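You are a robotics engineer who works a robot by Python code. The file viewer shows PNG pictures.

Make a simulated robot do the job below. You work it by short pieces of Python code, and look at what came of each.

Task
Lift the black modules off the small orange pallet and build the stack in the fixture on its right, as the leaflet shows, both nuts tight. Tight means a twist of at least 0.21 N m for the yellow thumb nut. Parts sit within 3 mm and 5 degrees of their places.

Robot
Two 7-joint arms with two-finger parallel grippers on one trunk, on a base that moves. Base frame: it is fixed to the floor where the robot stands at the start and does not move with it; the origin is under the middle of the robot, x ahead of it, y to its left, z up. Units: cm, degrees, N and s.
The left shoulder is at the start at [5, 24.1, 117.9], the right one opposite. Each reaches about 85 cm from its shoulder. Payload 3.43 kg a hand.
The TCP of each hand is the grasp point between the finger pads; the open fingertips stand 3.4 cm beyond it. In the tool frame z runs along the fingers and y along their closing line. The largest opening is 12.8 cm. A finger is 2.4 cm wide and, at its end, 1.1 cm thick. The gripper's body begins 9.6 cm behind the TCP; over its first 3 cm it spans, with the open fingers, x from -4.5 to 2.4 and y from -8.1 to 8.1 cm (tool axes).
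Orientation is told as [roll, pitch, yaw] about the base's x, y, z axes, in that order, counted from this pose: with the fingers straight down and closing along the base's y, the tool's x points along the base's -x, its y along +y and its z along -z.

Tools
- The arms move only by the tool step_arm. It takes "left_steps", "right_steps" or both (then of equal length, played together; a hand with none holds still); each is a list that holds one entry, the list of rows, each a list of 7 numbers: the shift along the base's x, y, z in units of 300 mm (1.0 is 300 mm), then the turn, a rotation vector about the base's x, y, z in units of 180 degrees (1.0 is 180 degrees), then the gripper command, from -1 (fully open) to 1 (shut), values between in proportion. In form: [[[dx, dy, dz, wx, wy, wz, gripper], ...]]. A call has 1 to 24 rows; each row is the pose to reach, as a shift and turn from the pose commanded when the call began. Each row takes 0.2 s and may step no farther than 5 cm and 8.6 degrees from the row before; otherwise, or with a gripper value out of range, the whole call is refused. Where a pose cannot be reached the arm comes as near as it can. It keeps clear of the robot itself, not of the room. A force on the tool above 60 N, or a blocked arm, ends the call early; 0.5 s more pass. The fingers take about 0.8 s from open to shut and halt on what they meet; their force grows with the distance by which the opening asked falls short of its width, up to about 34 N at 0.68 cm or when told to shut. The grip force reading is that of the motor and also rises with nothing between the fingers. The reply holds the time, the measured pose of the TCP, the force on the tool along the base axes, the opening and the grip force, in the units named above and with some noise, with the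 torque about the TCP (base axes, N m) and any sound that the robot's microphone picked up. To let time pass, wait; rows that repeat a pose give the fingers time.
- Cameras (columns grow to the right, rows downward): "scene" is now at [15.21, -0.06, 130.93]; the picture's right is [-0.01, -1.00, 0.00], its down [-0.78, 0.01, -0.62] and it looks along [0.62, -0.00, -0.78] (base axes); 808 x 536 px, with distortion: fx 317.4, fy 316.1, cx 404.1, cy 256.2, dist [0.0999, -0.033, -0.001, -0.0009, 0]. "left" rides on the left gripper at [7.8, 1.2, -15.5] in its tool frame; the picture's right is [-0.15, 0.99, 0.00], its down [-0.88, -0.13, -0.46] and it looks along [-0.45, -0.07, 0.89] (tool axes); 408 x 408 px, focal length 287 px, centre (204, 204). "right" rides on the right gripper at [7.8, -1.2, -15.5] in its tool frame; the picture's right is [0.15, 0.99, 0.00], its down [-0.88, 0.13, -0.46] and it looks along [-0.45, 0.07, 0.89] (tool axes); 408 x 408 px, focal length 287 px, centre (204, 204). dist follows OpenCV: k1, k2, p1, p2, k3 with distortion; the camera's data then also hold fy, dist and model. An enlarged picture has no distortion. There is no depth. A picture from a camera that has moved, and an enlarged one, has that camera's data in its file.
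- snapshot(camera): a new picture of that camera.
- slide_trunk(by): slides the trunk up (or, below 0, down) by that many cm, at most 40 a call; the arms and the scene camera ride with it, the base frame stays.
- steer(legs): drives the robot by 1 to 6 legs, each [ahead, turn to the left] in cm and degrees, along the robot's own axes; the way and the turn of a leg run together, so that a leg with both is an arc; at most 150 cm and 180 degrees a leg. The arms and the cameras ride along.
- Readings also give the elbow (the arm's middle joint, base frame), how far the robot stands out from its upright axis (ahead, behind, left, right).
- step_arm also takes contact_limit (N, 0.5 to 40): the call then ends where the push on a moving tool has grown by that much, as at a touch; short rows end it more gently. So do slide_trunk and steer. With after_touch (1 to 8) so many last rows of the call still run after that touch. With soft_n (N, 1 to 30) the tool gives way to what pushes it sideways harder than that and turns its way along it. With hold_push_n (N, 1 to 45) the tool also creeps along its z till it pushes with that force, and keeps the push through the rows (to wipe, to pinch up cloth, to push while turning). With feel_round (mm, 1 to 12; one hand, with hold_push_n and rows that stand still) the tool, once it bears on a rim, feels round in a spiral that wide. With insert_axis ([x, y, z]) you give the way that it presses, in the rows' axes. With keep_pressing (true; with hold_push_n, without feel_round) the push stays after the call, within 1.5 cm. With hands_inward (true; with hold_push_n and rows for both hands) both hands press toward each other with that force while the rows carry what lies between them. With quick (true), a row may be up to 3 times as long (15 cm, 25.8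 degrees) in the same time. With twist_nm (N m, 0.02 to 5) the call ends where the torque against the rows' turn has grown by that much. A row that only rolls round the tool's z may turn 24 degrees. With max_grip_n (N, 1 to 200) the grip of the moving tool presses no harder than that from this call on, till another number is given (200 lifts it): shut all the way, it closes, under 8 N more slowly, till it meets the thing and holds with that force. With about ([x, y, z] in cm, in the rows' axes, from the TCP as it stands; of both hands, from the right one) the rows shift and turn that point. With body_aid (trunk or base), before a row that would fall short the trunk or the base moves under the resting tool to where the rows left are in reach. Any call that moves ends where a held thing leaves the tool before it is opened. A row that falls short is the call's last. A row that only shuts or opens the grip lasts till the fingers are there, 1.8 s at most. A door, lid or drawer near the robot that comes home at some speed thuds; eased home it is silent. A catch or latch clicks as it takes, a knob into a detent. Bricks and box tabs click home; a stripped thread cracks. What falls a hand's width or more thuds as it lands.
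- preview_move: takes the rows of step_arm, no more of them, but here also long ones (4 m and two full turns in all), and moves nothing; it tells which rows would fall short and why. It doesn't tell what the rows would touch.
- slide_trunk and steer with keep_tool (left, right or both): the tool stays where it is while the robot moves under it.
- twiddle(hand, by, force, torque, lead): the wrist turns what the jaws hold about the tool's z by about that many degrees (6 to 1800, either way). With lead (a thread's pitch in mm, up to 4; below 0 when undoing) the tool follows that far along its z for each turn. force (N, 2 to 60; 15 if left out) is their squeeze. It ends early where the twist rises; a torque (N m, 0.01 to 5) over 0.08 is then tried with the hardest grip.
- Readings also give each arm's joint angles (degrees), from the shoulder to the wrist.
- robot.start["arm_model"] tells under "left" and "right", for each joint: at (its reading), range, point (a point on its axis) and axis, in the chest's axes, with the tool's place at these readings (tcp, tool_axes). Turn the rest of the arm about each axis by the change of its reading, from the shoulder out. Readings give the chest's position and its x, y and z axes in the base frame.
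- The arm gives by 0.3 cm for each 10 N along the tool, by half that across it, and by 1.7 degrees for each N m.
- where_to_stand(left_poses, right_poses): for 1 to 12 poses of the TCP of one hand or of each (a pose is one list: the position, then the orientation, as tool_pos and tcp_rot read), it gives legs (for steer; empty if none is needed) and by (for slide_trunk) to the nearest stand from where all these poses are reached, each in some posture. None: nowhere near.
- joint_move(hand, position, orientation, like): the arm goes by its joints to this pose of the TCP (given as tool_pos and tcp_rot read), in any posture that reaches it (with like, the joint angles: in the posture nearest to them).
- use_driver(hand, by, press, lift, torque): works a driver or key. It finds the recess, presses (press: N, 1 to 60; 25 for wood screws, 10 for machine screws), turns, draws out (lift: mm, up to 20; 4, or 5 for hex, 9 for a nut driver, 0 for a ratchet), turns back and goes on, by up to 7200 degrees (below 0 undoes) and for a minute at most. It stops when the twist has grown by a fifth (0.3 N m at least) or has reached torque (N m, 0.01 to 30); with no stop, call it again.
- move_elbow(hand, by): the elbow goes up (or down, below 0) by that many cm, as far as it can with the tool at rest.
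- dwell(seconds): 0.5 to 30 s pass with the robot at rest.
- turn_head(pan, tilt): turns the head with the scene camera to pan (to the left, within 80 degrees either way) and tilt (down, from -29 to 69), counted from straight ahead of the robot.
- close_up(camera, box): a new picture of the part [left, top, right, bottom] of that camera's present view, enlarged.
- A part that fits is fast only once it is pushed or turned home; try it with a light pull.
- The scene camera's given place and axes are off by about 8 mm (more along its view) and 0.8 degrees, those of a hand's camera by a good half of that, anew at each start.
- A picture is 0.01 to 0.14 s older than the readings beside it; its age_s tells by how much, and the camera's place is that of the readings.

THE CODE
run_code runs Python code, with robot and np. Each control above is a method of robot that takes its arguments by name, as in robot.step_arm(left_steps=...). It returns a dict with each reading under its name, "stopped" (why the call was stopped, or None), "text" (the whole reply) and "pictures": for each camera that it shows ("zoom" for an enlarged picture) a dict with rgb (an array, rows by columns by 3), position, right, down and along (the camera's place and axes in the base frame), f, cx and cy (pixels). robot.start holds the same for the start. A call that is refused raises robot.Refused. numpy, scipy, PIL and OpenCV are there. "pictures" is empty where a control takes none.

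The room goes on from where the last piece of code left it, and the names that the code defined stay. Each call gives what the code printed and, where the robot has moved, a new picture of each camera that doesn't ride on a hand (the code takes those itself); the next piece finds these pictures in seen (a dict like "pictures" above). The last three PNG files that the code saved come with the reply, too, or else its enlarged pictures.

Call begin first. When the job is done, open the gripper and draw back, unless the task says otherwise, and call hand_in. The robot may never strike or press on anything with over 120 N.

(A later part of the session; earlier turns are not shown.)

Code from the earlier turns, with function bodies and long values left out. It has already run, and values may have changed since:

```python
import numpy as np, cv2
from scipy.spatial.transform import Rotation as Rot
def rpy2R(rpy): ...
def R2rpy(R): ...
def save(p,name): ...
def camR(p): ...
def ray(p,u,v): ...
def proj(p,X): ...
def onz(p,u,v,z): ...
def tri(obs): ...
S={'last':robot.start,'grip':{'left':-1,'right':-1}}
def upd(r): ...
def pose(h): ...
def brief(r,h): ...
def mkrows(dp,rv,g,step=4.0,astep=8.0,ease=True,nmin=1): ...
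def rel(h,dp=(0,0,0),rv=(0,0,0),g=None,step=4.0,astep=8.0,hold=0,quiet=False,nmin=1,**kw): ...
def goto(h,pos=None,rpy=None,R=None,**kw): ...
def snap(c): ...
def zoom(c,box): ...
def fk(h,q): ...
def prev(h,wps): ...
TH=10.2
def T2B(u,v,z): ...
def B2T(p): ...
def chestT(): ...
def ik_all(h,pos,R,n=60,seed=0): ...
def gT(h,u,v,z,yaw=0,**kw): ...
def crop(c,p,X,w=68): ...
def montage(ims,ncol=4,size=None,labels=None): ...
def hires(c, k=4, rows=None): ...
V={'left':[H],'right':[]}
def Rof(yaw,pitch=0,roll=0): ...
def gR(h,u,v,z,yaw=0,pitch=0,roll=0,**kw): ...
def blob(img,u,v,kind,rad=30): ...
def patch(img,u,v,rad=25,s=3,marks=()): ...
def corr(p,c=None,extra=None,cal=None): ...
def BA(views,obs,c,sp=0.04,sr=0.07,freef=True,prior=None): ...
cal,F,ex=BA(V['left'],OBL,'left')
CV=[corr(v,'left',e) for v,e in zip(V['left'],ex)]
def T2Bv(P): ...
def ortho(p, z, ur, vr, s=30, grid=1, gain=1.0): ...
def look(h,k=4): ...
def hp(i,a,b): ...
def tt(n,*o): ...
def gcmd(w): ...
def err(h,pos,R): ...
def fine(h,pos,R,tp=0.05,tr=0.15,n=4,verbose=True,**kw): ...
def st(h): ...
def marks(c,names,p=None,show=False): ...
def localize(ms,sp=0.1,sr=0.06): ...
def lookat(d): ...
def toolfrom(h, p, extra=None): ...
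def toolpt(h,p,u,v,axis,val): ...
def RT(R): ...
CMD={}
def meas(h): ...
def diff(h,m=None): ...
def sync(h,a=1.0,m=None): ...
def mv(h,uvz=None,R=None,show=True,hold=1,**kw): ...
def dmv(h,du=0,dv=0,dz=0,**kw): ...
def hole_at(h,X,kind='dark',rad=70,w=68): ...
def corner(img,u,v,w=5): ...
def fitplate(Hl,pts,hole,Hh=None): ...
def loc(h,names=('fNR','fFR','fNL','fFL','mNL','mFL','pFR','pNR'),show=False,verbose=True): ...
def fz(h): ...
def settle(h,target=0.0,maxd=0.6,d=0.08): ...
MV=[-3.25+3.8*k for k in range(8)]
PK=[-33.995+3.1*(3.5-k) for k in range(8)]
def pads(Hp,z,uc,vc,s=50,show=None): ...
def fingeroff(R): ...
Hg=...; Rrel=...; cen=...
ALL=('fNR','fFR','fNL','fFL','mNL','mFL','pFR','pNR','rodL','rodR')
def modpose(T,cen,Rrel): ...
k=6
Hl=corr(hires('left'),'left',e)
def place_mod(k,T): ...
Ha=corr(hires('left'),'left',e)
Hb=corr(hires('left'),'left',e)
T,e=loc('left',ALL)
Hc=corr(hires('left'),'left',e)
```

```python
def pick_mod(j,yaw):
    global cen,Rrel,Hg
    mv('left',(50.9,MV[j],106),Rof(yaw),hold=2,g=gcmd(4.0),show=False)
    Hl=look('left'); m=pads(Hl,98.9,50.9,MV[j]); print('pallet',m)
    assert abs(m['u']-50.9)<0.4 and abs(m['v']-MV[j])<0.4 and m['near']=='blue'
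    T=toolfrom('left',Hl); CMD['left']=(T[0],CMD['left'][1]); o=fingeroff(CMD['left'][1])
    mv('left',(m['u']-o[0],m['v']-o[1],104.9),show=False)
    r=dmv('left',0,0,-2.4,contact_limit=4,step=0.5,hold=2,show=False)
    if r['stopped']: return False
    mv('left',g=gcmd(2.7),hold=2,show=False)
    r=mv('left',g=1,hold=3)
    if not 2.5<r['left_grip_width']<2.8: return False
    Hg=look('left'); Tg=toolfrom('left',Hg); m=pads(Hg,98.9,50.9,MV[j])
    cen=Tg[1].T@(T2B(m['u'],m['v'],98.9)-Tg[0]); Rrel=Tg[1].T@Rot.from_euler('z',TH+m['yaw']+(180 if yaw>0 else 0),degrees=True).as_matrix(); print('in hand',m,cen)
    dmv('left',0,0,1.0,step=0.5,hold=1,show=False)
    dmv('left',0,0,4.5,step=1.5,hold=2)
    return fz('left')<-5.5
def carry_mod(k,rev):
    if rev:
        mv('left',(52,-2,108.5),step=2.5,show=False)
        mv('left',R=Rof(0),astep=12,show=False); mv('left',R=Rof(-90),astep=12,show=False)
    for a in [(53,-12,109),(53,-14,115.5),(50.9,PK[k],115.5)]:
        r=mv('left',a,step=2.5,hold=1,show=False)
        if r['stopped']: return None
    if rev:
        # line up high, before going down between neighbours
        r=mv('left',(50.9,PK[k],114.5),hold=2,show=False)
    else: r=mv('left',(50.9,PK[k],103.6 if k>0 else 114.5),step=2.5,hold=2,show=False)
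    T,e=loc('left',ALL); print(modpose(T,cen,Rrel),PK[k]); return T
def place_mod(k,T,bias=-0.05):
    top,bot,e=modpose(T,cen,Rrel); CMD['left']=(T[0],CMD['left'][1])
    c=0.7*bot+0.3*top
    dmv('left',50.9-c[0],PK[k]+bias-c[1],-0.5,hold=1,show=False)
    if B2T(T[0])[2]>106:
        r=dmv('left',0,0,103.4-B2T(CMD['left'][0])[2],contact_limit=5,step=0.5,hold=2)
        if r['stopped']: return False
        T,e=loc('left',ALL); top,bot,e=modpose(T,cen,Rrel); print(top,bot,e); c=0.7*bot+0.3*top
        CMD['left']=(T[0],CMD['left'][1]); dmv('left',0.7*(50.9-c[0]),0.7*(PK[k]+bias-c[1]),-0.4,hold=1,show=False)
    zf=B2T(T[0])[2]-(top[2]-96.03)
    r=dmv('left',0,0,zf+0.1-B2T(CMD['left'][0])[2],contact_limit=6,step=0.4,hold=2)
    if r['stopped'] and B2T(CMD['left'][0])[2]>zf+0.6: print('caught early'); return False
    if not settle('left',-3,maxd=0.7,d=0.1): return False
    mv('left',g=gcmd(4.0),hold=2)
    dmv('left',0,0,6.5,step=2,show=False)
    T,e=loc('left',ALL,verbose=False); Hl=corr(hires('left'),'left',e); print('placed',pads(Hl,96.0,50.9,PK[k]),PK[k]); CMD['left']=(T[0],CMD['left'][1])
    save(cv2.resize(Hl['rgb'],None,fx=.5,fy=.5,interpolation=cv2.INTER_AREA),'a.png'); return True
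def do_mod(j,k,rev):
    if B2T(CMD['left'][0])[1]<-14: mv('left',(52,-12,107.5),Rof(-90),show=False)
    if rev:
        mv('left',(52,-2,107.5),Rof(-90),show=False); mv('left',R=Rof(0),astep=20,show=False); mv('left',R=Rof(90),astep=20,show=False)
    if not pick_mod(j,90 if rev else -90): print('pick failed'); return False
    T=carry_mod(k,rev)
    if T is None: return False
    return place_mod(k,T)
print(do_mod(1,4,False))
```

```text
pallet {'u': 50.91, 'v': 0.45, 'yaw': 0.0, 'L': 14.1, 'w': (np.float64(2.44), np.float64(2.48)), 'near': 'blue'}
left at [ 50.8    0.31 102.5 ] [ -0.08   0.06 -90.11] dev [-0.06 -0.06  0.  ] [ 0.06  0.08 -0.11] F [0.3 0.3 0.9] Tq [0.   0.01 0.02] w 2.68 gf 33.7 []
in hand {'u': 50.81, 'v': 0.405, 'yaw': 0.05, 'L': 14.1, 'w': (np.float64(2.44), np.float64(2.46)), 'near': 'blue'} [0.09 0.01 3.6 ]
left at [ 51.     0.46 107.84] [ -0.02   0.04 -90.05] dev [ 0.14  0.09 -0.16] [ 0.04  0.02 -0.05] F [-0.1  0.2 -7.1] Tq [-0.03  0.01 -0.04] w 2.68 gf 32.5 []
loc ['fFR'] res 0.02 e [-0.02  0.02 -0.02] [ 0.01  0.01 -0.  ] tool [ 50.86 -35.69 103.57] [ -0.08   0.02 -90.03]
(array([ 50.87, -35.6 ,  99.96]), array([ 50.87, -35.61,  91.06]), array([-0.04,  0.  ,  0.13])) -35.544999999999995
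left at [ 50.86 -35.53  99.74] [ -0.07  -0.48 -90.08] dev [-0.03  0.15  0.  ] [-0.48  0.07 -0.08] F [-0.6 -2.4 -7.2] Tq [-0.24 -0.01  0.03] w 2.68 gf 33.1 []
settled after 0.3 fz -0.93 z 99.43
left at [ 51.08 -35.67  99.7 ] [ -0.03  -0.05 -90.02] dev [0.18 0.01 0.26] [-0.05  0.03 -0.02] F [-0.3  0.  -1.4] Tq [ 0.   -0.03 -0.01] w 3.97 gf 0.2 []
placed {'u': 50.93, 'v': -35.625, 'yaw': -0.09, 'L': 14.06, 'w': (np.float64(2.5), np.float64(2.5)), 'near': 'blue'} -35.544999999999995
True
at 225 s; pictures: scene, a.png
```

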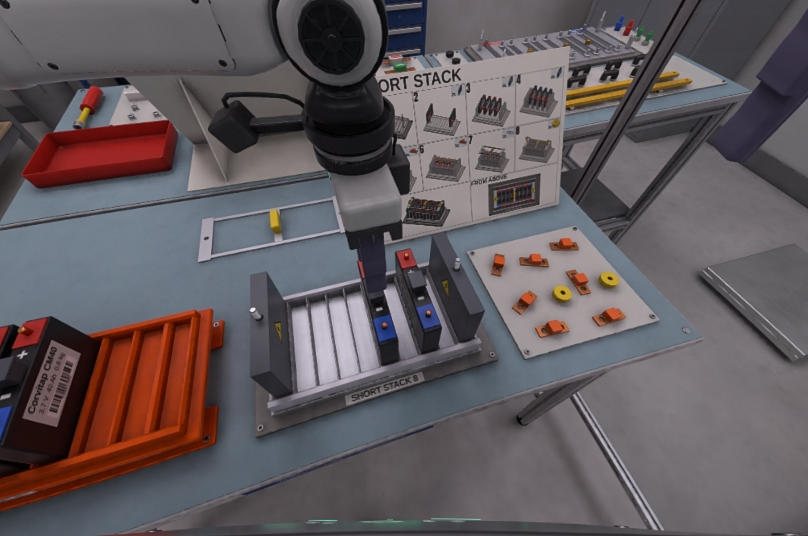

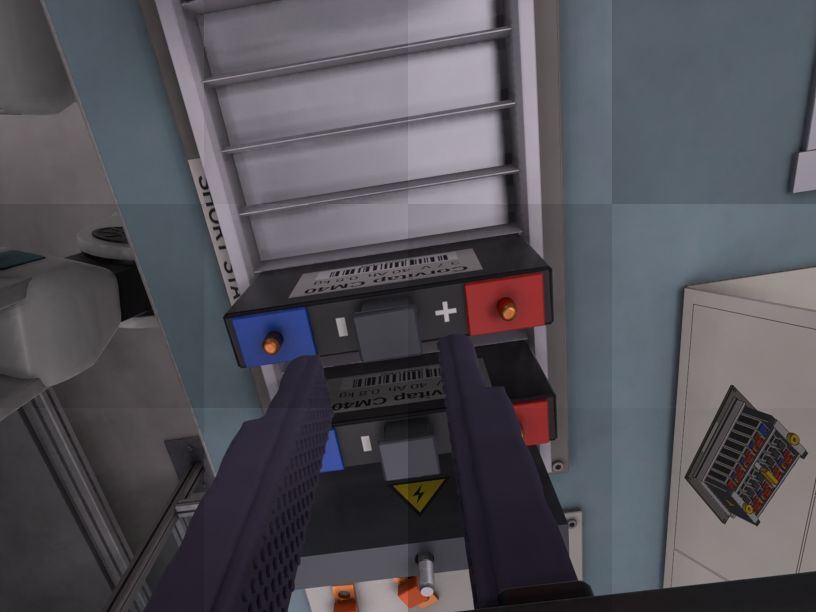

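```python
place_mod.__defaults__=(-0.14,)
ok=do_mod(2,2,False); print(ok)
if ok: print(do_mod(3,0,False))
```

```text
pallet {'u': 50.93, 'v': 4.29, 'yaw': 0.09, 'L': 14.06, 'w': (np.float64(2.46), np.float64(2.46)), 'near': 'blue'}
left at [ 50.86   4.21 102.51] [  0.03  -0.03 -90.05] dev [-0.02  0.    0.01] [-0.03 -0.03 -0.05] F [0.3 0.1 0. ] Tq [0.   0.01 0.01] w 2.66 gf 33.7 []
in hand {'u': 50.87, 'v': 4.3, 'yaw': 0.0, 'L': 14.1, 'w': (np.float64(2.46), np.float64(2.46)), 'near': 'blue'} [0.09 0.01 3.61]
left at [ 50.86   4.23 108.06] [  0.    -0.07 -90.14] dev [-0.02  0.02  0.06] [-0.07 -0.   -0.14] F [-0.1 -0.1 -7.4] Tq [-0.02  0.03 -0.05] w 2.66 gf 32.9 []
loc ['fNR'] res 0.07 e [-0.02  0.17 -0.12] [ 0.04  0.01 -0.01] tool [ 50.84 -29.22 103.32] [ -0.09  -0.06 -90.1 ]
(array([ 50.84, -29.13,  99.7 ]), array([ 50.82, -29.14,  90.8 ]), array([-0.03,  0.12, -0.05])) -29.345
left at [ 50.88 -29.8   99.94] [ -0.03   0.31 -90.15] dev [-0.03 -0.23  0.19] [ 0.31  0.03 -0.15] F [-0.3  2.  -7.6] Tq [0.21 0.01 0.  ] w 2.66 gf 33.2 []
settled after 0.5 fz -1.47 z 99.24
left at [ 50.98 -29.73  99.64] [  0.04   0.4  -90.14] dev [ 0.07 -0.16  0.4 ] [ 0.4  -0.04 -0.14] F [-0.4  0.5 -1.2] Tq [ 0.04  0.03 -0.02] w 3.99 gf 0.0 []
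placed {'u': 50.93, 'v': -29.43, 'yaw': -0.23, 'L': 14.1, 'w': (np.float64(2.5), np.float64(2.48)), 'near': 'blue'} -29.345
True
pallet {'u': 50.85, 'v': 8.04, 'yaw': -0.09, 'L': 14.02, 'w': (np.float64(2.44), np.float64(2.48)), 'near': 'blue'}
left at [ 50.86   7.88 102.54] [ -0.16  -0.06 -90.07] dev [ 0.06 -0.08  0.04] [-0.06  0.16 -0.07] F [ 0.1 -0.   0.3] Tq [0.   0.01 0.03] w 2.68 gf 33.3 []
in hand {'u': 50.86, 'v': 8.01, 'yaw': 0.0, 'L': 14.04, 'w': (np.float64(2.44), np.float64(2.48)), 'near': 'blue'} [0.14 0.01 3.64]
left at [ 50.8    7.94 108.13] [ -0.13  -0.05 -90.07] dev [-0.   -0.02  0.13] [-0.05  0.13 -0.07] F [-0.3  0.  -7.3] Tq [-0.02 -0.01  0.04] w 2.68 gf 33.1 []
loc ['fNR', 'fFR', 'fNL', 'fFL', 'mFL', 'rodL'] res 0.33 e [-0.05 -0.01  0.05] [ 0.04  0.03 -0.09] tool [ 50.94 -23.28 114.62] [ -0.21  -0.01 -90.05]
(array([ 50.94, -23.15, 110.97]), array([ 50.93, -23.14, 102.07]), array([0.05, 0.05, 0.03])) -23.144999999999996
left at [ 50.86 -23.45 103.32] [ -0.16  -0.11 -90.07] dev [-0.04 -0.03 -0.08] [-0.11  0.16 -0.07] F [ 0.1  0.  -8. ] Tq [-0.02 -0.03 -0.02] w 2.68 gf 33.3 []
loc [] res 0.0 e [0. 0. 0.] [0. 0. 0.] tool [ 50.86 -23.45 103.32] [ -0.16  -0.11 -90.07]
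[ 50.86 -23.32  99.68] [ 50.86 -23.33  90.78] [-0.05  0.    0.  ]
left at [ 50.93 -23.35  99.77] [ -0.2    0.03 -90.01] dev [ 0.04  0.07 -0.  ] [ 0.03  0.2  -0.01] F [-1.   0.2 -7.5] Tq [0.   0.02 0.02] w 2.68 gf 33.7 []
settled after 0.2 fz -0.89 z 99.57
left at [ 50.99 -23.31  99.74] [ -0.    -0.06 -90.11] dev [0.11 0.12 0.17] [-0.06  0.   -0.11] F [-0.4 -0.1 -1.5] Tq [-0.01 -0.01  0.  ] w 3.97 gf 0.1 []
placed {'u': 50.91, 'v': -23.27, 'yaw': -0.05, 'L': 14.06, 'w': (np.float64(2.42), np.float64(2.36)), 'near': 'blue'} -23.144999999999996
True
at 281 s; pictures: scene, a.png
```

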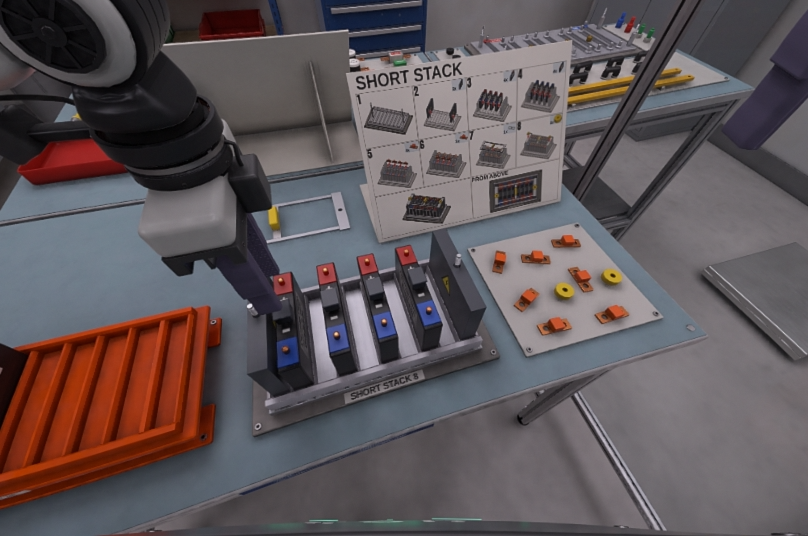

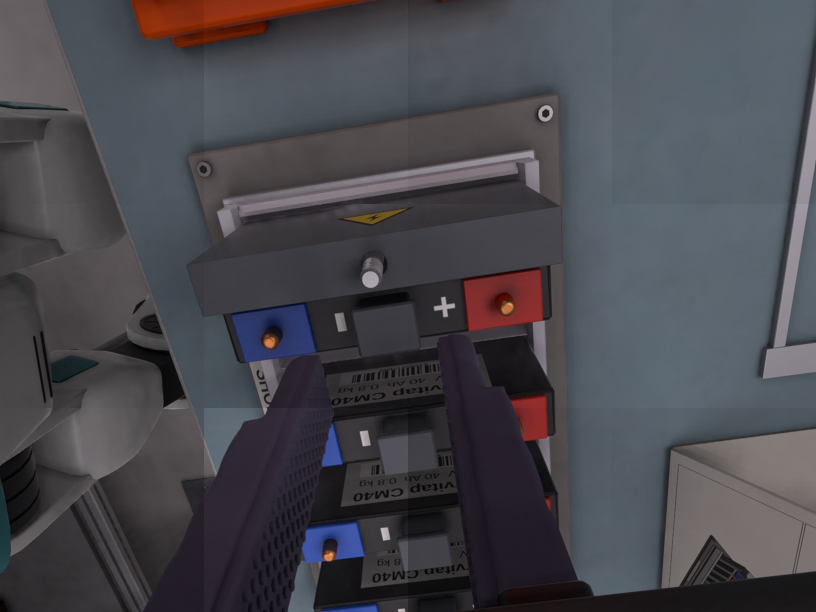

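```python
def findmark(z,k,X=None,s=80,half=0.9):
    X=F[k] if X is None else X; u,v,zz=B2T(X)
    im=ortho(z,zz,(u-half,u+half),(v-half,v+half),s=s,grid=0); g=cv2.GaussianBlur(im.astype(np.float32).mean(2),(0,0),1.2)
    n=g.shape[0]; yy,xx=np.mgrid[:n,:g.shape[1]]; rr=np.hypot(xx-n/2+.5,yy-n/2+.5)/s
    if k[:3]=='rod':
        c=np.median(g[rr<0.06]); m=np.abs(g-c)<0.075*c; iy=ix=n//2
        m=cv2.morphologyEx(m.astype(np.uint8),cv2.MORPH_OPEN,np.ones((9,9),np.uint8))>0; A0=0.26
    else:
        gg=cv2.GaussianBlur(g,(0,0),5); iy,ix=np.unravel_index(np.where(rr<0.3,gg,1e9).argmin(),g.shape)
        r2=np.hypot(xx-ix,yy-iy)/s; lo=np.median(g[r2<0.08]); hi=np.median(g[(r2>0.24)&(r2<0.32)])
        if hi<lo*1.3+3: return None
        m=g<(lo+hi)/2; A0=0.125
    nn,l=cv2.connectedComponents(m.astype(np.uint8),connectivity=4)
    if not m[iy,ix]: return None
    mm=l==l[iy,ix]; A=mm.sum()/s/s; ev=np.linalg.eigvalsh(np.cov(xx[mm],yy[mm])); ratio=np.sqrt(ev[0]/ev[1])
    P=T2B(u+half-(yy[mm].mean()+.5)/s,v+half-(xx[mm].mean()+.5)/s,zz)
    return P,A,ratio
for Hx in (CV[0],CV[4],CV[6]):
    print([(k,np.round(r[1],3),np.round(r[2],2),np.round(np.linalg.norm(r[0]-F[k]),3)) for k in ALL for r in [findmark(Hx,k)] if r is not None and r[1]<0.6])
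```

```text
[('fNR', np.float64(0.125), np.float64(0.98), np.float64(0.003)), ('fFR', np.float64(0.125), np.float64(0.97), np.float64(0.002)), ('fFL', np.float64(0.121), np.float64(0.99), np.float64(0.003)), ('mFL', np.float64(0.125), np.float64(0.97), np.float64(0.003)), ('pFR', np.float64(0.125), np.float64(0.98), np.float64(0.005)), ('rodL', np.float64(0.238), np.float64(0.99), np.float64(0.007)), ('rodR', np.float64(0.272), np.float64(0.95), np.float64(0.006))]
[('fNR', np.float64(0.097), np.float64(0.79), np.float64(0.043)), ('fFR', np.float64(0.118), np.float64(0.99), np.float64(0.004)), ('fNL', np.float64(0.127), np.float64(0.99), np.float64(0.007)), ('fFL', np.float64(0.125), np.float64(0.97), np.float64(0.014)), ('rodL', np.float64(0.49), np.float64(0.73), np.float64(0.199))]
[('fFR', np.float64(0.125), np.float64(0.98), np.float64(0.005)), ('fNL', np.float64(0.134), np.float64(0.98), np.float64(0.009)), ('fFL', np.float64(0.132), np.float64(0.97), np.float64(0.005)), ('mFL', np.float64(0.124), np.float64(0.98), np.float64(0.002)), ('pNR', np.float64(0.124), np.float64(0.98), np.float64(0.002)), ('rodL', np.float64(0.247), np.float64(0.99), np.float64(0.002)), ('rodR', np.float64(0.245), np.float64(0.97), np.float64(0.008))]
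at 281 s; pictures: none, as the robot has not moved
```

```python
def loc(h,names=ALL,show=False,verbose=True,sp=0.08):
    p=corr(snap(h),h); good=[]
    for k in names:
        z=crop(h,p,F[k])
        if z is None: continue
        z=corr(z,h); r=findmark(z,k)
        if r is None: continue
        P,A,ratio=r
        if ratio>0.92 and ((0.11<A<0.145) if k[:3]!='rod' else (0.22<A<0.285)) and np.linalg.norm(P-F[k])<0.4:
            good.append((k,z,*proj(z,P),0))
    e,res=(localize(good,sp=sp) if good else (np.zeros(6),np.zeros(1)))
    T=toolfrom(h,p,e)
    if verbose: print('loc',[m[0] for m in good],'res',np.abs(res).max().round(2),'e',B2T(e[:3]),e[3:],'tool',B2T(T[0]),RT(T[1]))
    return T,e
place_mod.__defaults__=(-0.1,)
mv('left',(52,-12,107.5),Rof(-90),show=False)
mv('left',(52,-2,107.5),Rof(-90),show=False); mv('left',R=Rof(0),astep=20); mv('left',R=Rof(90),astep=20); print(S['last']['left_joint angles'])
ok=pick_mod(4,90); print(ok,S['last']['left_joint angles'])
save(cv2.resize(look('left')['rgb'],None,fx=.5,fy=.5,interpolation=cv2.INTER_AREA),'a.png')
```

```text
left at [ 52.03  -1.91 107.57] [ 0.09 -0.15  0.24] dev [0.03 0.09 0.07] [ 0.09 -0.15  0.24] F [ 0.4  0.2 -0.4] Tq [-0.01 -0.01 -0.01] w 3.97 gf 0.1 []
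left at [ 52.01  -1.85 107.35] [ 0.    0.06 90.27] dev [ 0.01  0.15 -0.15] [-0.06  0.    0.27] F [ 0.9 -0.1  1.1] Tq [ 0.02 -0.02  0.02] w 3.97 gf 0.1 []
[93.3, 86.7, -72.9, 130.0, 103.5, -105.4, 151.7]
pallet {'u': 50.94, 'v': 11.92, 'yaw': 0.0, 'L': 14.08, 'w': (np.float64(2.5), np.float64(2.54)), 'near': 'blue'}
left at [ 51.01  12.03 102.59] [-0.    0.07 89.96] dev [0.02 0.03 0.09] [-0.07 -0.   -0.04] F [-0.3 -0.  -0.1] Tq [ 0.01 -0.   -0.02] w 2.68 gf 33.0 []
in hand {'u': 51.02, 'v': 12.0, 'yaw': 0.0, 'L': 14.12, 'w': (np.float64(2.54), np.float64(2.54)), 'near': 'blue'} [ 0.03 -0.01  3.69]
left at [ 51.06  11.98 107.85] [ 0.01  0.04 90.08] dev [ 0.07 -0.02 -0.15] [-0.04  0.01  0.08] F [-0.1  0.1 -7.2] Tq [ 0.    0.02 -0.04] w 2.68 gf 32.9 []
True [92.6, 107.1, -71.2, 120.5, 100.5, -108.7, 121.4]
at 295 s; pictures: scene, a.png
```

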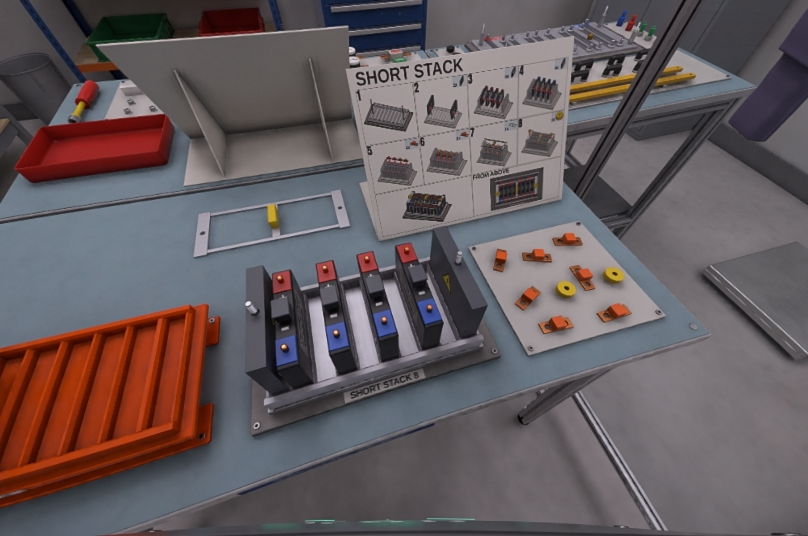

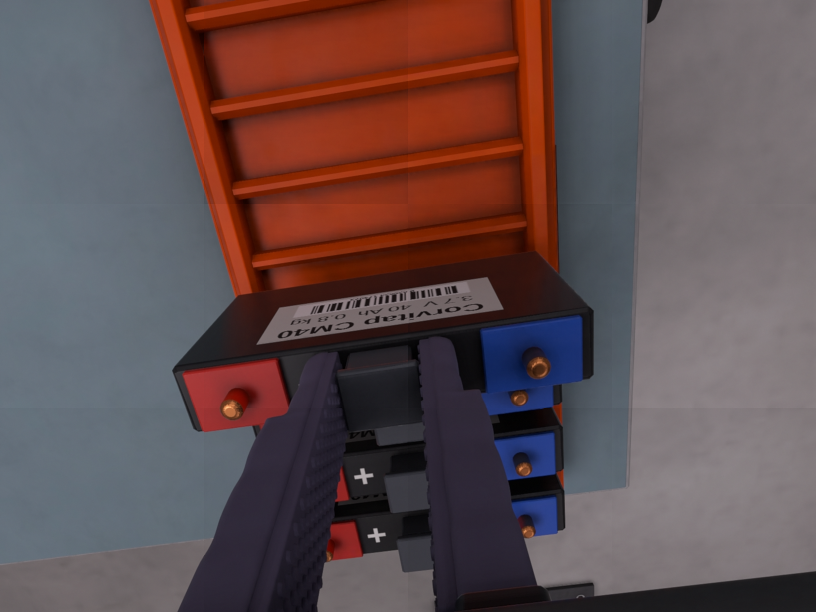

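```python
T=carry_mod(7,True)
if T is not None: print(place_mod(7,T))
```

```text
loc [] res 0.0 e [0. 0. 0.] [0. 0. 0.] tool [ 50.9  -44.94 114.51] [ -0.14  -0.07 -89.75]
(array([ 50.89, -44.92, 110.82]), array([ 50.86, -44.94, 101.92]), array([-0.14,  0.13,  0.29])) -44.845
left at [ 50.92 -44.95 103.28] [ -0.12  -0.01 -89.75] dev [-0.01  0.   -0.12] [-0.01  0.12  0.25] F [ 0.2  0.3 -7.6] Tq [0.01 0.01 0.03] w 2.68 gf 32.7 []
loc ['mFL', 'rodR'] res 0.12 e [-0.02 -0.08  0.03] [-0.04 -0.01 -0.02] tool [ 50.9  -45.04 103.32] [ -0.13  -0.06 -89.77]
[ 50.88 -45.02  99.63] [ 50.86 -45.04  90.73] [-0.12  0.12  0.27]
left at [ 50.97 -44.97 100.03] [ -0.11   0.01 -89.84] dev [0.05 0.01 0.21] [0.01 0.11 0.16] F [-0.1  0.3 -7.5] Tq [ 0.06 -0.01 -0.03] w 2.68 gf 33.2 []
settled after 0.4 fz -1.56 z 99.42
left at [ 50.94 -44.99  99.73] [  0.11   0.19 -89.89] dev [ 0.02 -0.01  0.31] [ 0.19 -0.11  0.11] F [-0.4 -0.2 -1.1] Tq [0.01 0.04 0.  ] w 3.97 gf 0.1 []
placed {'u': 50.92, 'v': -44.95, 'yaw': 0.23, 'L': 14.04, 'w': (np.float64(2.44), np.float64(2.42)), 'near': 'red'} -44.845
True
at 322 s; pictures: scene, a.png
```

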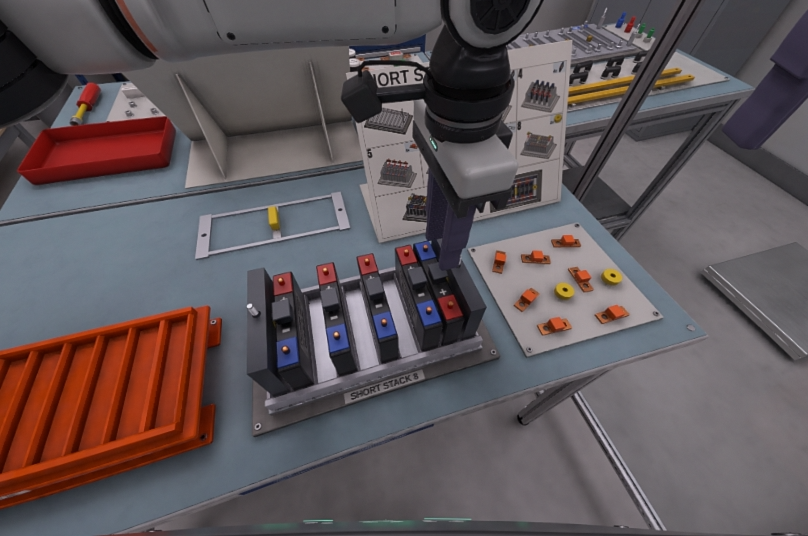

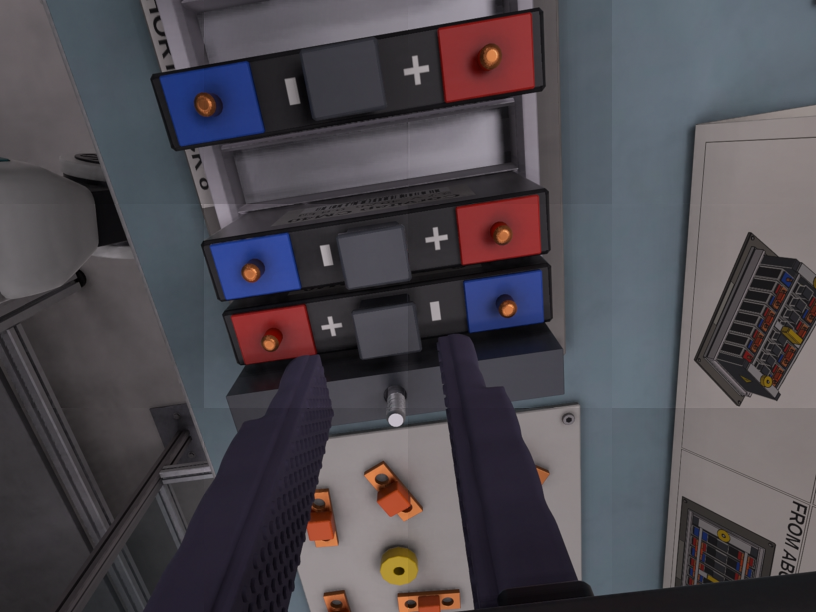

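```python
ok=do_mod(5,5,True); print(ok)
if ok: print(do_mod(6,3,True))
```

```text
pallet {'u': 50.84, 'v': 15.775, 'yaw': -0.05, 'L': 14.0, 'w': (np.float64(2.48), np.float64(2.5)), 'near': 'blue'}
left at [ 50.88  15.63 102.48] [ 0.15  0.02 89.97] dev [-0.01 -0.22 -0.02] [-0.02  0.15 -0.03] F [-1.6  0.4  0. ] Tq [0.02 0.04 0.05] w 2.67 gf 33.8 []
in hand {'u': 50.87, 'v': 15.67, 'yaw': 0.09, 'L': 14.02, 'w': (np.float64(2.5), np.float64(2.5)), 'near': 'blue'} [-0.04  0.    3.58]
left at [ 51.12  15.76 108.14] [ 0.18  0.09 89.89] dev [ 0.23 -0.09  0.14] [-0.09  0.18 -0.11] F [ 0.  -0.3 -7.8] Tq [ 0.01  0.01 -0.01] w 2.67 gf 33.7 []
loc ['mFL', 'rodR'] res 0.3 e [-0.01 -0.07 -0.03] [-0.06  0.03 -0.06] tool [ 50.86 -39.03 114.48] [ -0.01   0.02 -89.75]
(array([ 50.86, -39.07, 110.89]), array([ 50.84, -39.07, 101.99]), array([-0.  ,  0.16,  0.37])) -38.644999999999996
left at [ 50.98 -38.54 103.35] [ -0.11   0.06 -89.69] dev [ 0.06  0.17 -0.05] [0.06 0.11 0.31] F [-0.1 -0.4 -7.9] Tq [-0.01 -0.04  0.01] w 2.67 gf 34.4 []
loc ['rodR'] res 0.03 e [ 0.07 -0.06  0.05] [-0.02 -0.01  0.01] tool [ 51.05 -38.61 103.41] [ -0.11   0.04 -89.68]
[ 51.04 -38.64  99.82] [ 51.01 -38.64  90.92] [0.03 0.25 0.44]
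left at [ 51.01 -38.7   99.69] [ -0.11   0.19 -89.99] dev [ 0.05 -0.02 -0.03] [0.19 0.11 0.01] F [-0.2  0.1 -7.4] Tq [ 0.03 -0.02 -0.01] w 2.67 gf 33.8 []
settled after 0.3 fz -0.33 z 99.41
left at [ 50.93 -38.48 100.02] [  0.09   0.08 -89.83] dev [-0.03  0.2   0.6 ] [ 0.08 -0.09  0.17] F [-0.4  0.1 -0.7] Tq [ 0.02 -0.   -0.02] w 3.98 gf 0.0 []
placed {'u': 50.93, 'v': -38.79, 'yaw': 0.14, 'L': 14.06, 'w': (np.float64(2.5), np.float64(2.44)), 'near': 'red'} -38.644999999999996
True
pallet {'u': 50.89, 'v': 19.455, 'yaw': -0.05, 'L': 14.02, 'w': (np.float64(2.48), np.float64(2.5)), 'near': 'blue'}
left at [ 51.02  19.6  102.49] [ 0.13  0.11 90.09] dev [ 0.08  0.06 -0.01] [-0.11  0.13  0.09] F [-0.2  0.1  0.1] Tq [-0.01 -0.01 -0.04] w 2.69 gf 32.9 []
in hand {'u': 51.01, 'v': 19.5, 'yaw': 0.18, 'L': 14.02, 'w': (np.float64(2.5), np.float64(2.5)), 'near': 'blue'} [0.09 0.   3.59]
left at [ 51.1   19.58 107.97] [ 0.12  0.1  90.15] dev [ 0.16  0.04 -0.03] [-0.1   0.12  0.15] F [ 0.2 -0.  -7.7] Tq [0.   0.   0.02] w 2.69 gf 32.9 []
loc ['fFR', 'mFL', 'rodL'] res 0.1 e [-0.18 -0.    0.01] [-0.01  0.02 -0.01] tool [ 50.89 -32.42 114.44] [ -0.12   0.02 -89.92]
(array([ 50.88, -32.32, 110.85]), array([ 50.84, -32.34, 101.95]), array([-0.08,  0.25,  0.17])) -32.445
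left at [ 50.98 -32.72 103.48] [ -0.16   0.07 -89.97] dev [ 0.04 -0.09  0.08] [0.07 0.16 0.03] F [ 0.1  0.2 -7.8] Tq [-0.01  0.    0.  ] w 2.69 gf 33.1 []
loc ['mFL'] res 0.02 e [-0.01  0.02 -0.02] [ 0.01  0.   -0.  ] tool [ 50.97 -32.71 103.47] [ -0.16   0.08 -89.98]
[ 50.96 -32.61  99.87] [ 50.92 -32.61  90.97] [-0.03  0.29  0.12]
left at [ 50.84 -32.7   99.75] [ -0.03   0.28 -90.09] dev [-0.11 -0.04  0.03] [ 0.28  0.03 -0.09] F [-0.4  1.1 -6.2] Tq [ 0.09 -0.04 -0.06] w 2.69 gf 32.7 []
settled after 0.3 fz -0.02 z 99.42
left at [ 50.81 -32.7  100.18] [  0.09   0.3  -90.1 ] dev [-0.13 -0.04  0.75] [ 0.3  -0.09 -0.1 ] F [-0.1 -0.1 -0.5] Tq [ 0.03  0.02 -0.01] w 3.97 gf 0.1 []
placed {'u': 50.88, 'v': -32.57, 'yaw': 0.05, 'L': 14.04, 'w': (np.float64(2.48), np.float64(2.42)), 'near': 'red'} -32.445
True
at 410 s; pictures: scene, a.png
```

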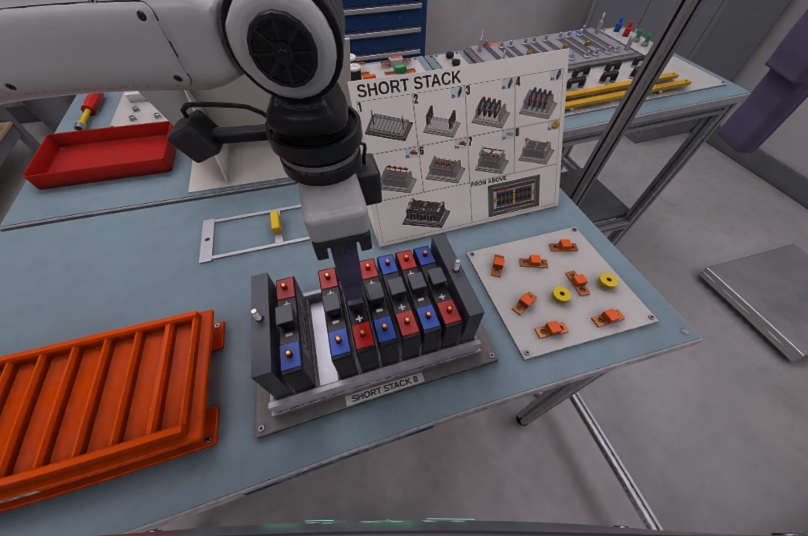

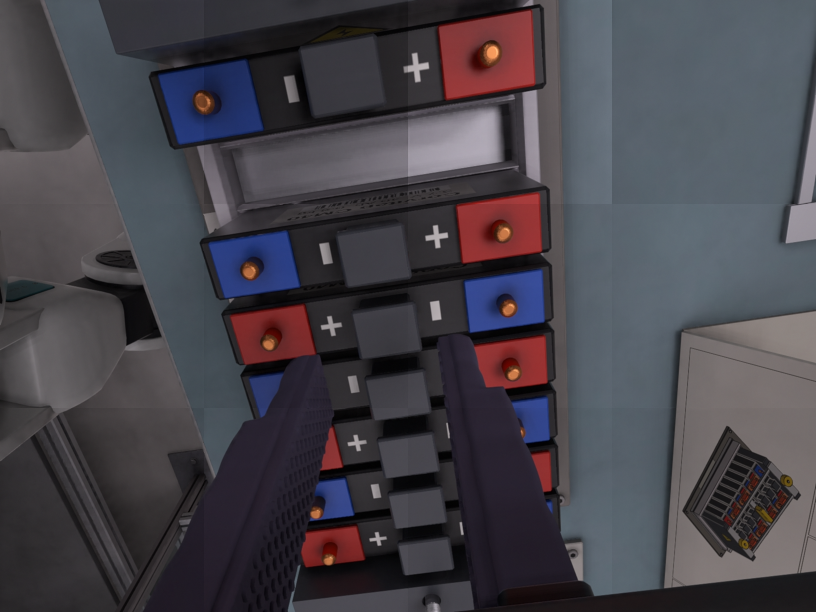

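```python
ok=do_mod(7,1,True); print(ok)
if ok:
    mv('left',(52,-34,112),Rof(-90),show=False); mv('left',R=Rof(0),astep=20,show=False)
    mv('left',(54,-35,112),Rof(0),g=-1,hold=3)
    T,e=loc('left'); Ha=corr(hires('left'),'left',e); CMD['left']=(T[0],CMD['left'][1])
    save(ortho(Ha,97.38,(42,60),(-50,-18),s=50),'b.png')
    for k in range(8): print(k,pads(Ha,96.0,50.9,PK[k]),round(PK[k],2))
```

```text
pallet {'u': 50.82, 'v': 23.405, 'yaw': 0.14, 'L': 14.12, 'w': (np.float64(2.5), np.float64(2.48)), 'near': 'blue'}
left at [ 51.03  23.44 102.5 ] [ 0.09 -0.2  89.94] dev [ 0.16 -0.04 -0.  ] [ 0.2   0.09 -0.06] F [-0.7  0.4  1.8] Tq [ 0.02 -0.    0.01] w 2.66 gf 33.8 []
in hand {'u': 51.02, 'v': 23.305, 'yaw': 0.14, 'L': 14.08, 'w': (np.float64(2.5), np.float64(2.48)), 'near': 'blue'} [0.15 0.   3.6 ]
left at [ 50.95  23.51 107.92] [ 0.11 -0.17 89.84] dev [ 0.08  0.03 -0.08] [ 0.17  0.11 -0.16] F [-0.   0.  -7.5] Tq [ 0.03 -0.05  0.  ] w 2.66 gf 33.7 []
loc ['fFR', 'fNL', 'fFL', 'mFL', 'rodL'] res 0.33 e [-0.09 -0.07 -0.06] [0.12 0.08 0.05] tool [ 50.96 -26.49 114.41] [ -0.13   0.16 -90.09]
(array([ 50.96, -26.32, 110.81]), array([ 50.92, -26.27, 101.91]), array([0.37, 0.21, 0.1 ])) -26.244999999999997
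left at [ 50.99 -26.53 103.49] [ -0.11   0.16 -90.07] dev [0.06 0.02 0.09] [ 0.16  0.11 -0.07] F [ 0.1 -0.5 -7.9] Tq [-0.05  0.02  0.01] w 2.66 gf 34.0 []
loc ['fNL', 'fFL', 'rodL'] res 0.11 e [-0.12  0.04 -0.1 ] [ 0.03  0.01 -0.  ] tool [ 50.86 -26.49 103.38] [ -0.11   0.19 -90.08]
[ 50.86 -26.32  99.79] [ 50.83 -26.26  90.89] [0.39 0.2  0.12]
left at [ 51.   -26.52  99.9 ] [ -0.2    0.14 -90.16] dev [0.09 0.01 0.17] [ 0.14  0.2  -0.15] F [-0.7 -0.  -8. ] Tq [-0.03  0.04 -0.03] w 2.66 gf 34.0 []
settled after 0.4 fz -0.5 z 99.33
left at [ 50.97 -26.5   99.61] [  0.02   0.02 -90.08] dev [0.06 0.03 0.28] [ 0.02 -0.02 -0.08] F [ 0.1  0.3 -0.9] Tq [ 0.05 -0.01 -0.02] w 3.96 gf 0.2 []
placed {'u': 50.9, 'v': -26.355, 'yaw': 0.0, 'L': 14.08, 'w': (np.float64(2.46), np.float64(2.46)), 'near': 'red'} -26.244999999999997
True
left at [ 54.39 -34.69 111.87] [-0.07  0.12 -0.02] dev [ 0.39  0.31 -0.13] [-0.07  0.12 -0.02] F [ 0.6 -0.3  0. ] Tq [ 0.   -0.03 -0.06] w 12.82 gf 0.0 []
loc ['fNR', 'mFL', 'pFR', 'rodL', 'rodR'] res 0.26 e [-0.14 -0.11  0.05] [-0.02 -0.03  0.06] tool [ 54.26 -34.8  111.92] [-0.1   0.09  0.04]
0 {'u': 51.01, 'v': -23.025, 'yaw': 0.0, 'L': 14.02, 'w': (np.float64(2.44), np.float64(2.44)), 'near': 'blue'} -23.14
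1 {'u': 51.0, 'v': -26.17, 'yaw': 0.05, 'L': 14.0, 'w': (np.float64(2.48), np.float64(2.42)), 'near': 'red'} -26.24
2 {'u': 51.01, 'v': -29.29, 'yaw': -0.14, 'L': 14.02, 'w': (np.float64(2.44), np.float64(2.46)), 'near': 'blue'} -29.34
3 {'u': 51.0, 'v': -32.48, 'yaw': 0.05, 'L': 14.0, 'w': (np.float64(2.46), np.float64(2.4)), 'near': 'red'} -32.45
4 {'u': 51.01, 'v': -35.54, 'yaw': 0.05, 'L': 14.02, 'w': (np.float64(2.46), np.float64(2.44)), 'near': 'blue'} -35.54
5 {'u': 51.02, 'v': -38.735, 'yaw': 0.27, 'L': 14.0, 'w': (np.float64(2.48), np.float64(2.4)), 'near': 'red'} -38.64
6 {'u': 51.02, 'v': -41.835, 'yaw': 0.09, 'L': 14.04, 'w': (np.float64(2.44), np.float64(2.44)), 'near': 'blue'} -41.74
7 {'u': 51.02, 'v': -44.97, 'yaw': 0.14, 'L': 14.0, 'w': (np.float64(2.46), np.float64(2.4)), 'near': 'red'} -44.84
at 459 s; pictures: scene, a.png, b.png
```

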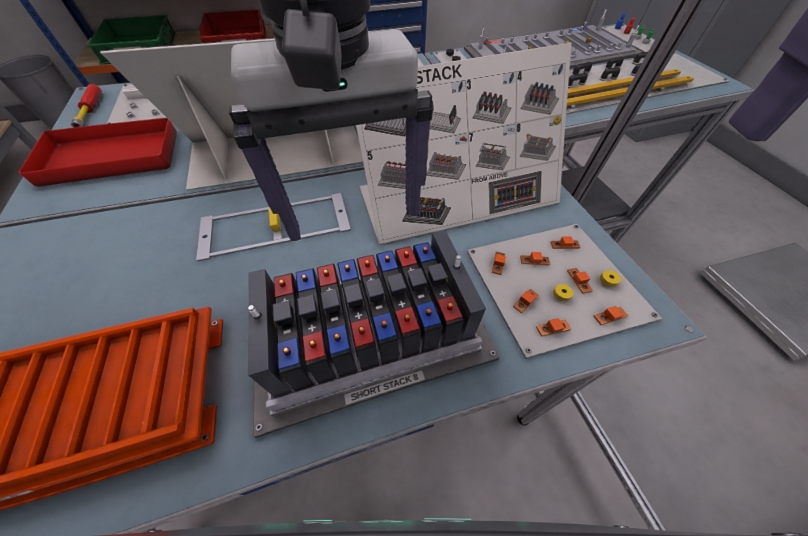

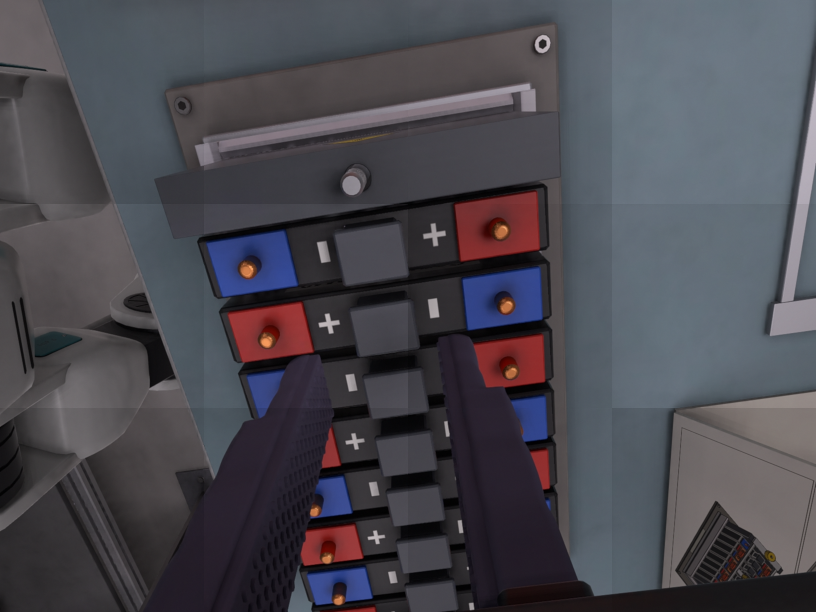

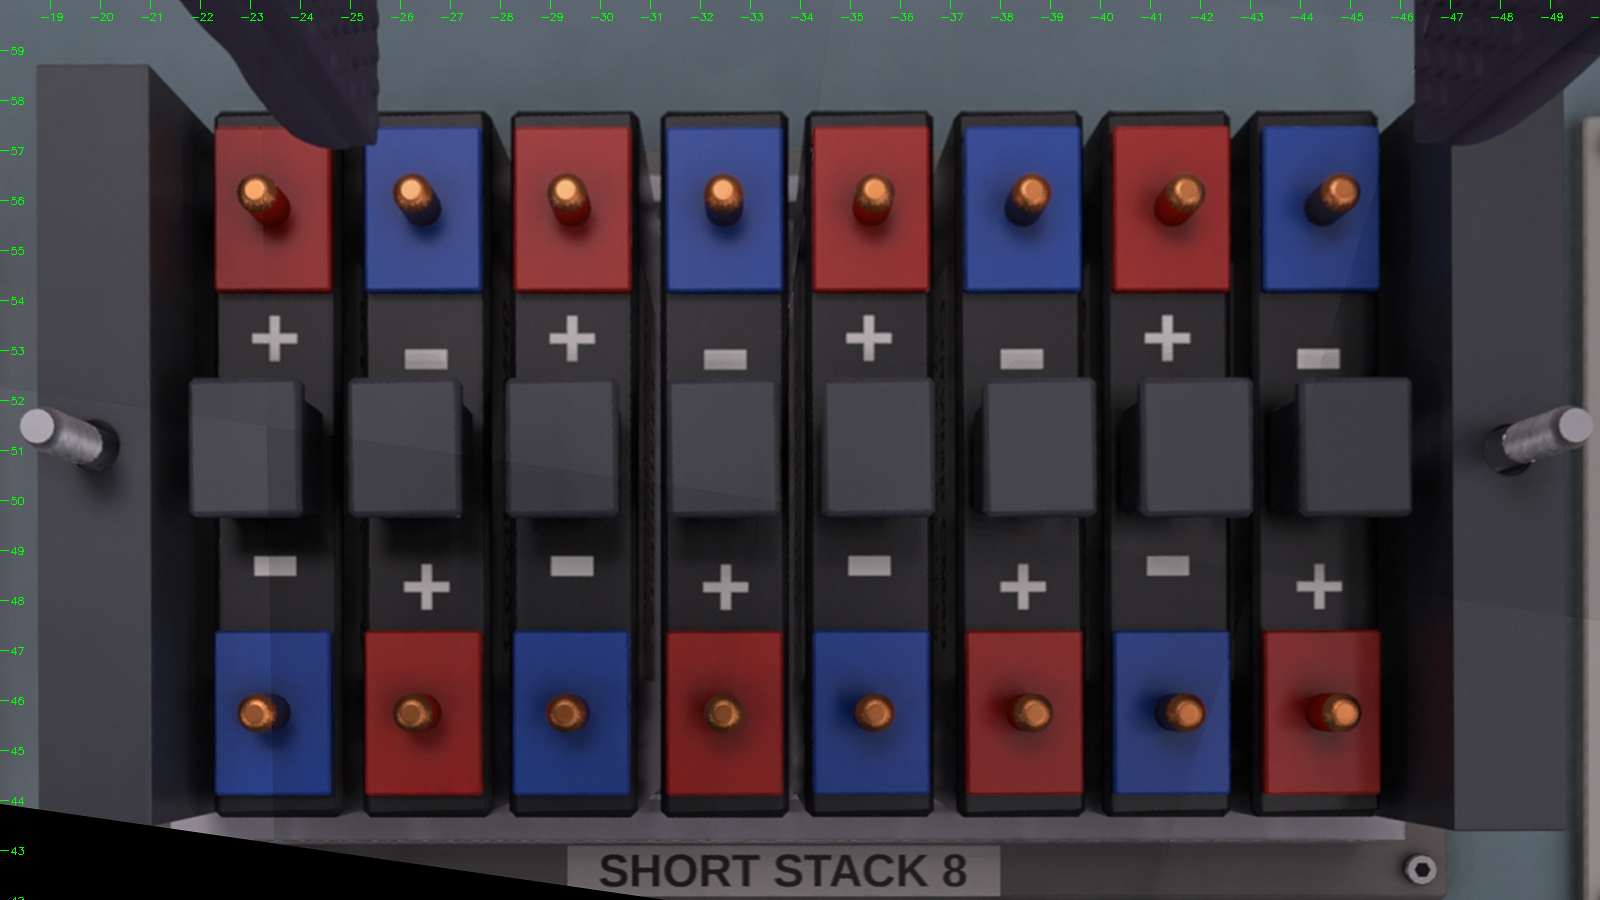

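```python
mv('left',(56,-30,112),show=False)
r=upd(robot.steer(legs=[[0,14]])); print(r['robot x, y, heading'],r['stopped'])
CMD['left']=meas('left'); CMD['right']=meas('right'); print(B2T(CMD['left'][0]),RT(CMD['left'][1]),B2T(CMD['right'][0]),RT(CMD['right'][1]))
ES=[]
for a in [(53,-22,112),(53,-33,114),(50,-28,113)]:
    mv('left',a,Rof(0),hold=3); ES.append(loc('left',sp=0.3))
```

```text
[17.71, -25.21, 7.7] None
[ 55.17 -19.78 112.03] [-0.04  0.1  13.9 ] [ 46.63 -58.99 126.85] [-0.06 -0.2  -2.36]
left at [ 52.95 -21.85 112.04] [0.07 0.03 0.12] dev [-0.05  0.15  0.04] [0.07 0.03 0.12] F [ 0.  -0.1 -0.2] Tq [-0.04  0.03 -0.04] w 12.82 gf 0.1 []
loc ['fNL', 'fFL', 'rodL'] res 0.15 e [ 0.01 -0.02 -0.01] [ 0.01 -0.02 -0.04] tool [ 52.97 -21.88 112.04] [0.08 0.01 0.08]
left at [ 53.11 -32.96 114.06] [-0.02  0.01  0.11] dev [0.11 0.04 0.06] [-0.02  0.01  0.11] F [-0.  -0.2 -0.1] Tq [-0.03 -0.04  0.02] w 12.82 gf 0.0 []
loc ['fNR', 'mFL', 'pFR', 'rodL'] res 0.12 e [ 0.02 -0.01 -0.04] [0.   0.03 0.02] tool [ 53.12 -32.97 114.01] [-0.01  0.04  0.13]
left at [ 50.13 -27.83 112.9 ] [0.02 0.04 0.29] dev [ 0.13  0.17 -0.1 ] [0.02 0.04 0.29] F [-0.6  0.3 -0.1] Tq [-0.01  0.02 -0.01] w 12.82 gf 0.0 []
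loc ['fNR', 'fNL', 'pFR', 'pNR', 'rodL'] res 0.63 e [-0.09  0.01  0.09] [-0.05  0.01 -0.14] tool [ 50.03 -27.85 113.  ] [-0.03  0.05  0.16]
at 465 s; pictures: scene, 1725_zoom.png, 1726_zoom.png, 1727_zoom.png
```

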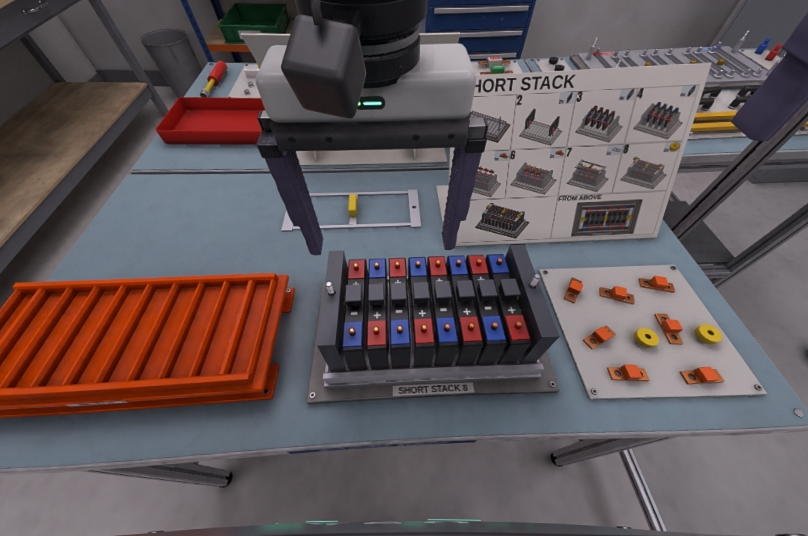

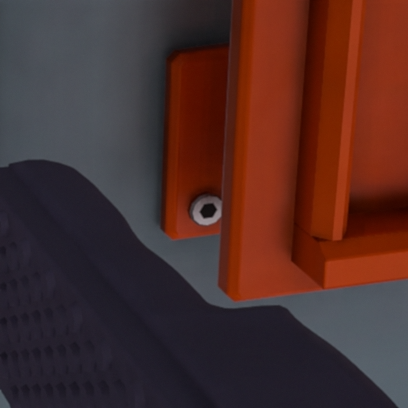

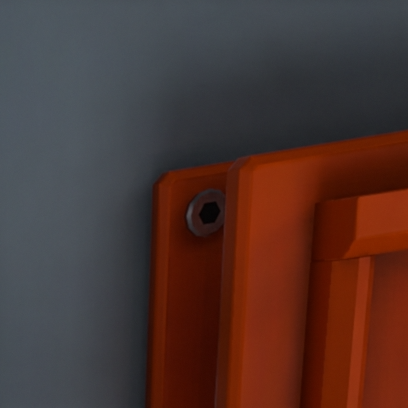

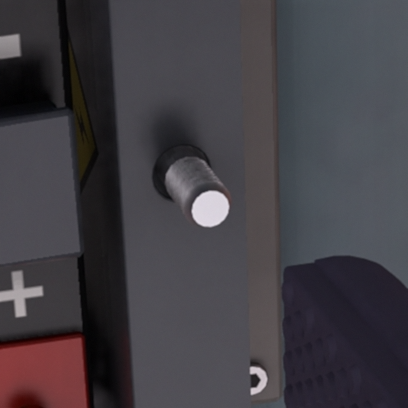

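```python
mv('left',(56,-10,110),show=False); mv('left',(55,5,109),show=False); print(S['last']['left_joint angles'])
V['right']=[]
for a in [(52,-56,112,0),(51,-68,104,0),(51,-50,108,-90),(52,-64,108,90),(50,-58,110,170),(50,-40,112,0)]:
    r=mv('right',a[:3],Rof(*a[3:]),hold=3); print(r['right_joint angles']); V['right'].append(hires('right'))
save(montage([cv2.resize(h['rgb'],(544,408),interpolation=cv2.INTER_AREA) for h in V['right']],3),'a.png')
```

```text
[108.9, 69.4, -93.4, 109.0, 101.1, -101.2, 43.1]
right at [ 52.12 -56.05 111.97] [-0.08  0.27 -0.07] dev [ 0.12 -0.05 -0.03] [-0.08  0.27 -0.07] F [ 0.6  0.1 -0.4] Tq [ 0.02 -0.01  0.03] w 12.79 gf 0.1 []
[-32.4, 131.9, 42.2, 111.1, 123.0, -79.8, 41.9]
right at [ 51.09 -68.06 103.89] [0.05 0.26 0.03] dev [ 0.09 -0.06 -0.11] [0.05 0.26 0.03] F [-0.3 -0.6 -0.2] Tq [0.03 0.   0.02] w 12.79 gf 0.0 []
[-31.4, 113.5, 28.6, 110.3, 107.3, -78.9, 28.2]
right at [ 50.79 -49.97 107.97] [  0.1    0.15 -90.16] dev [-0.21  0.03 -0.03] [ 0.15 -0.1  -0.16] F [-0.1  0.2 -0. ] Tq [-0.02 -0.02  0.  ] w 12.79 gf 0.1 []
[-38.0, 139.2, 45.0, 117.0, 121.9, -70.4, 143.0]
right at [ 51.93 -63.93 107.97] [-0.12  0.05 90.19] dev [-0.07  0.07 -0.03] [-0.05 -0.12  0.19] F [ 0.2 -0.4 -0. ] Tq [0.   0.01 0.01] w 12.79 gf 0.0 []
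[-47.0, 113.2, 55.5, 110.2, 106.7, -90.1, -53.9]
right at [ 49.84 -57.91 109.97] [ -0.04   0.2  169.85] dev [-0.16  0.09 -0.03] [ 0.01 -0.21 -0.15] F [0.1 0.1 0.3] Tq [-0.04 -0.01  0.06] w 12.79 gf 0.1 []
[-46.6, 118.4, 60.2, 117.0, 111.3, -89.8, -122.1]
right at [ 50.08 -39.91 111.92] [-0.01 -0.01 -0.13] dev [ 0.08  0.09 -0.08] [-0.01 -0.01 -0.13] F [-0.3  0.   0.2] Tq [ 0.01 -0.01 -0.02] w 12.79 gf 0.1 []
[-59.8, 146.7, 80.9, 111.8, 116.0, -88.3, 73.9]
at 489 s; pictures: scene, a.png
```

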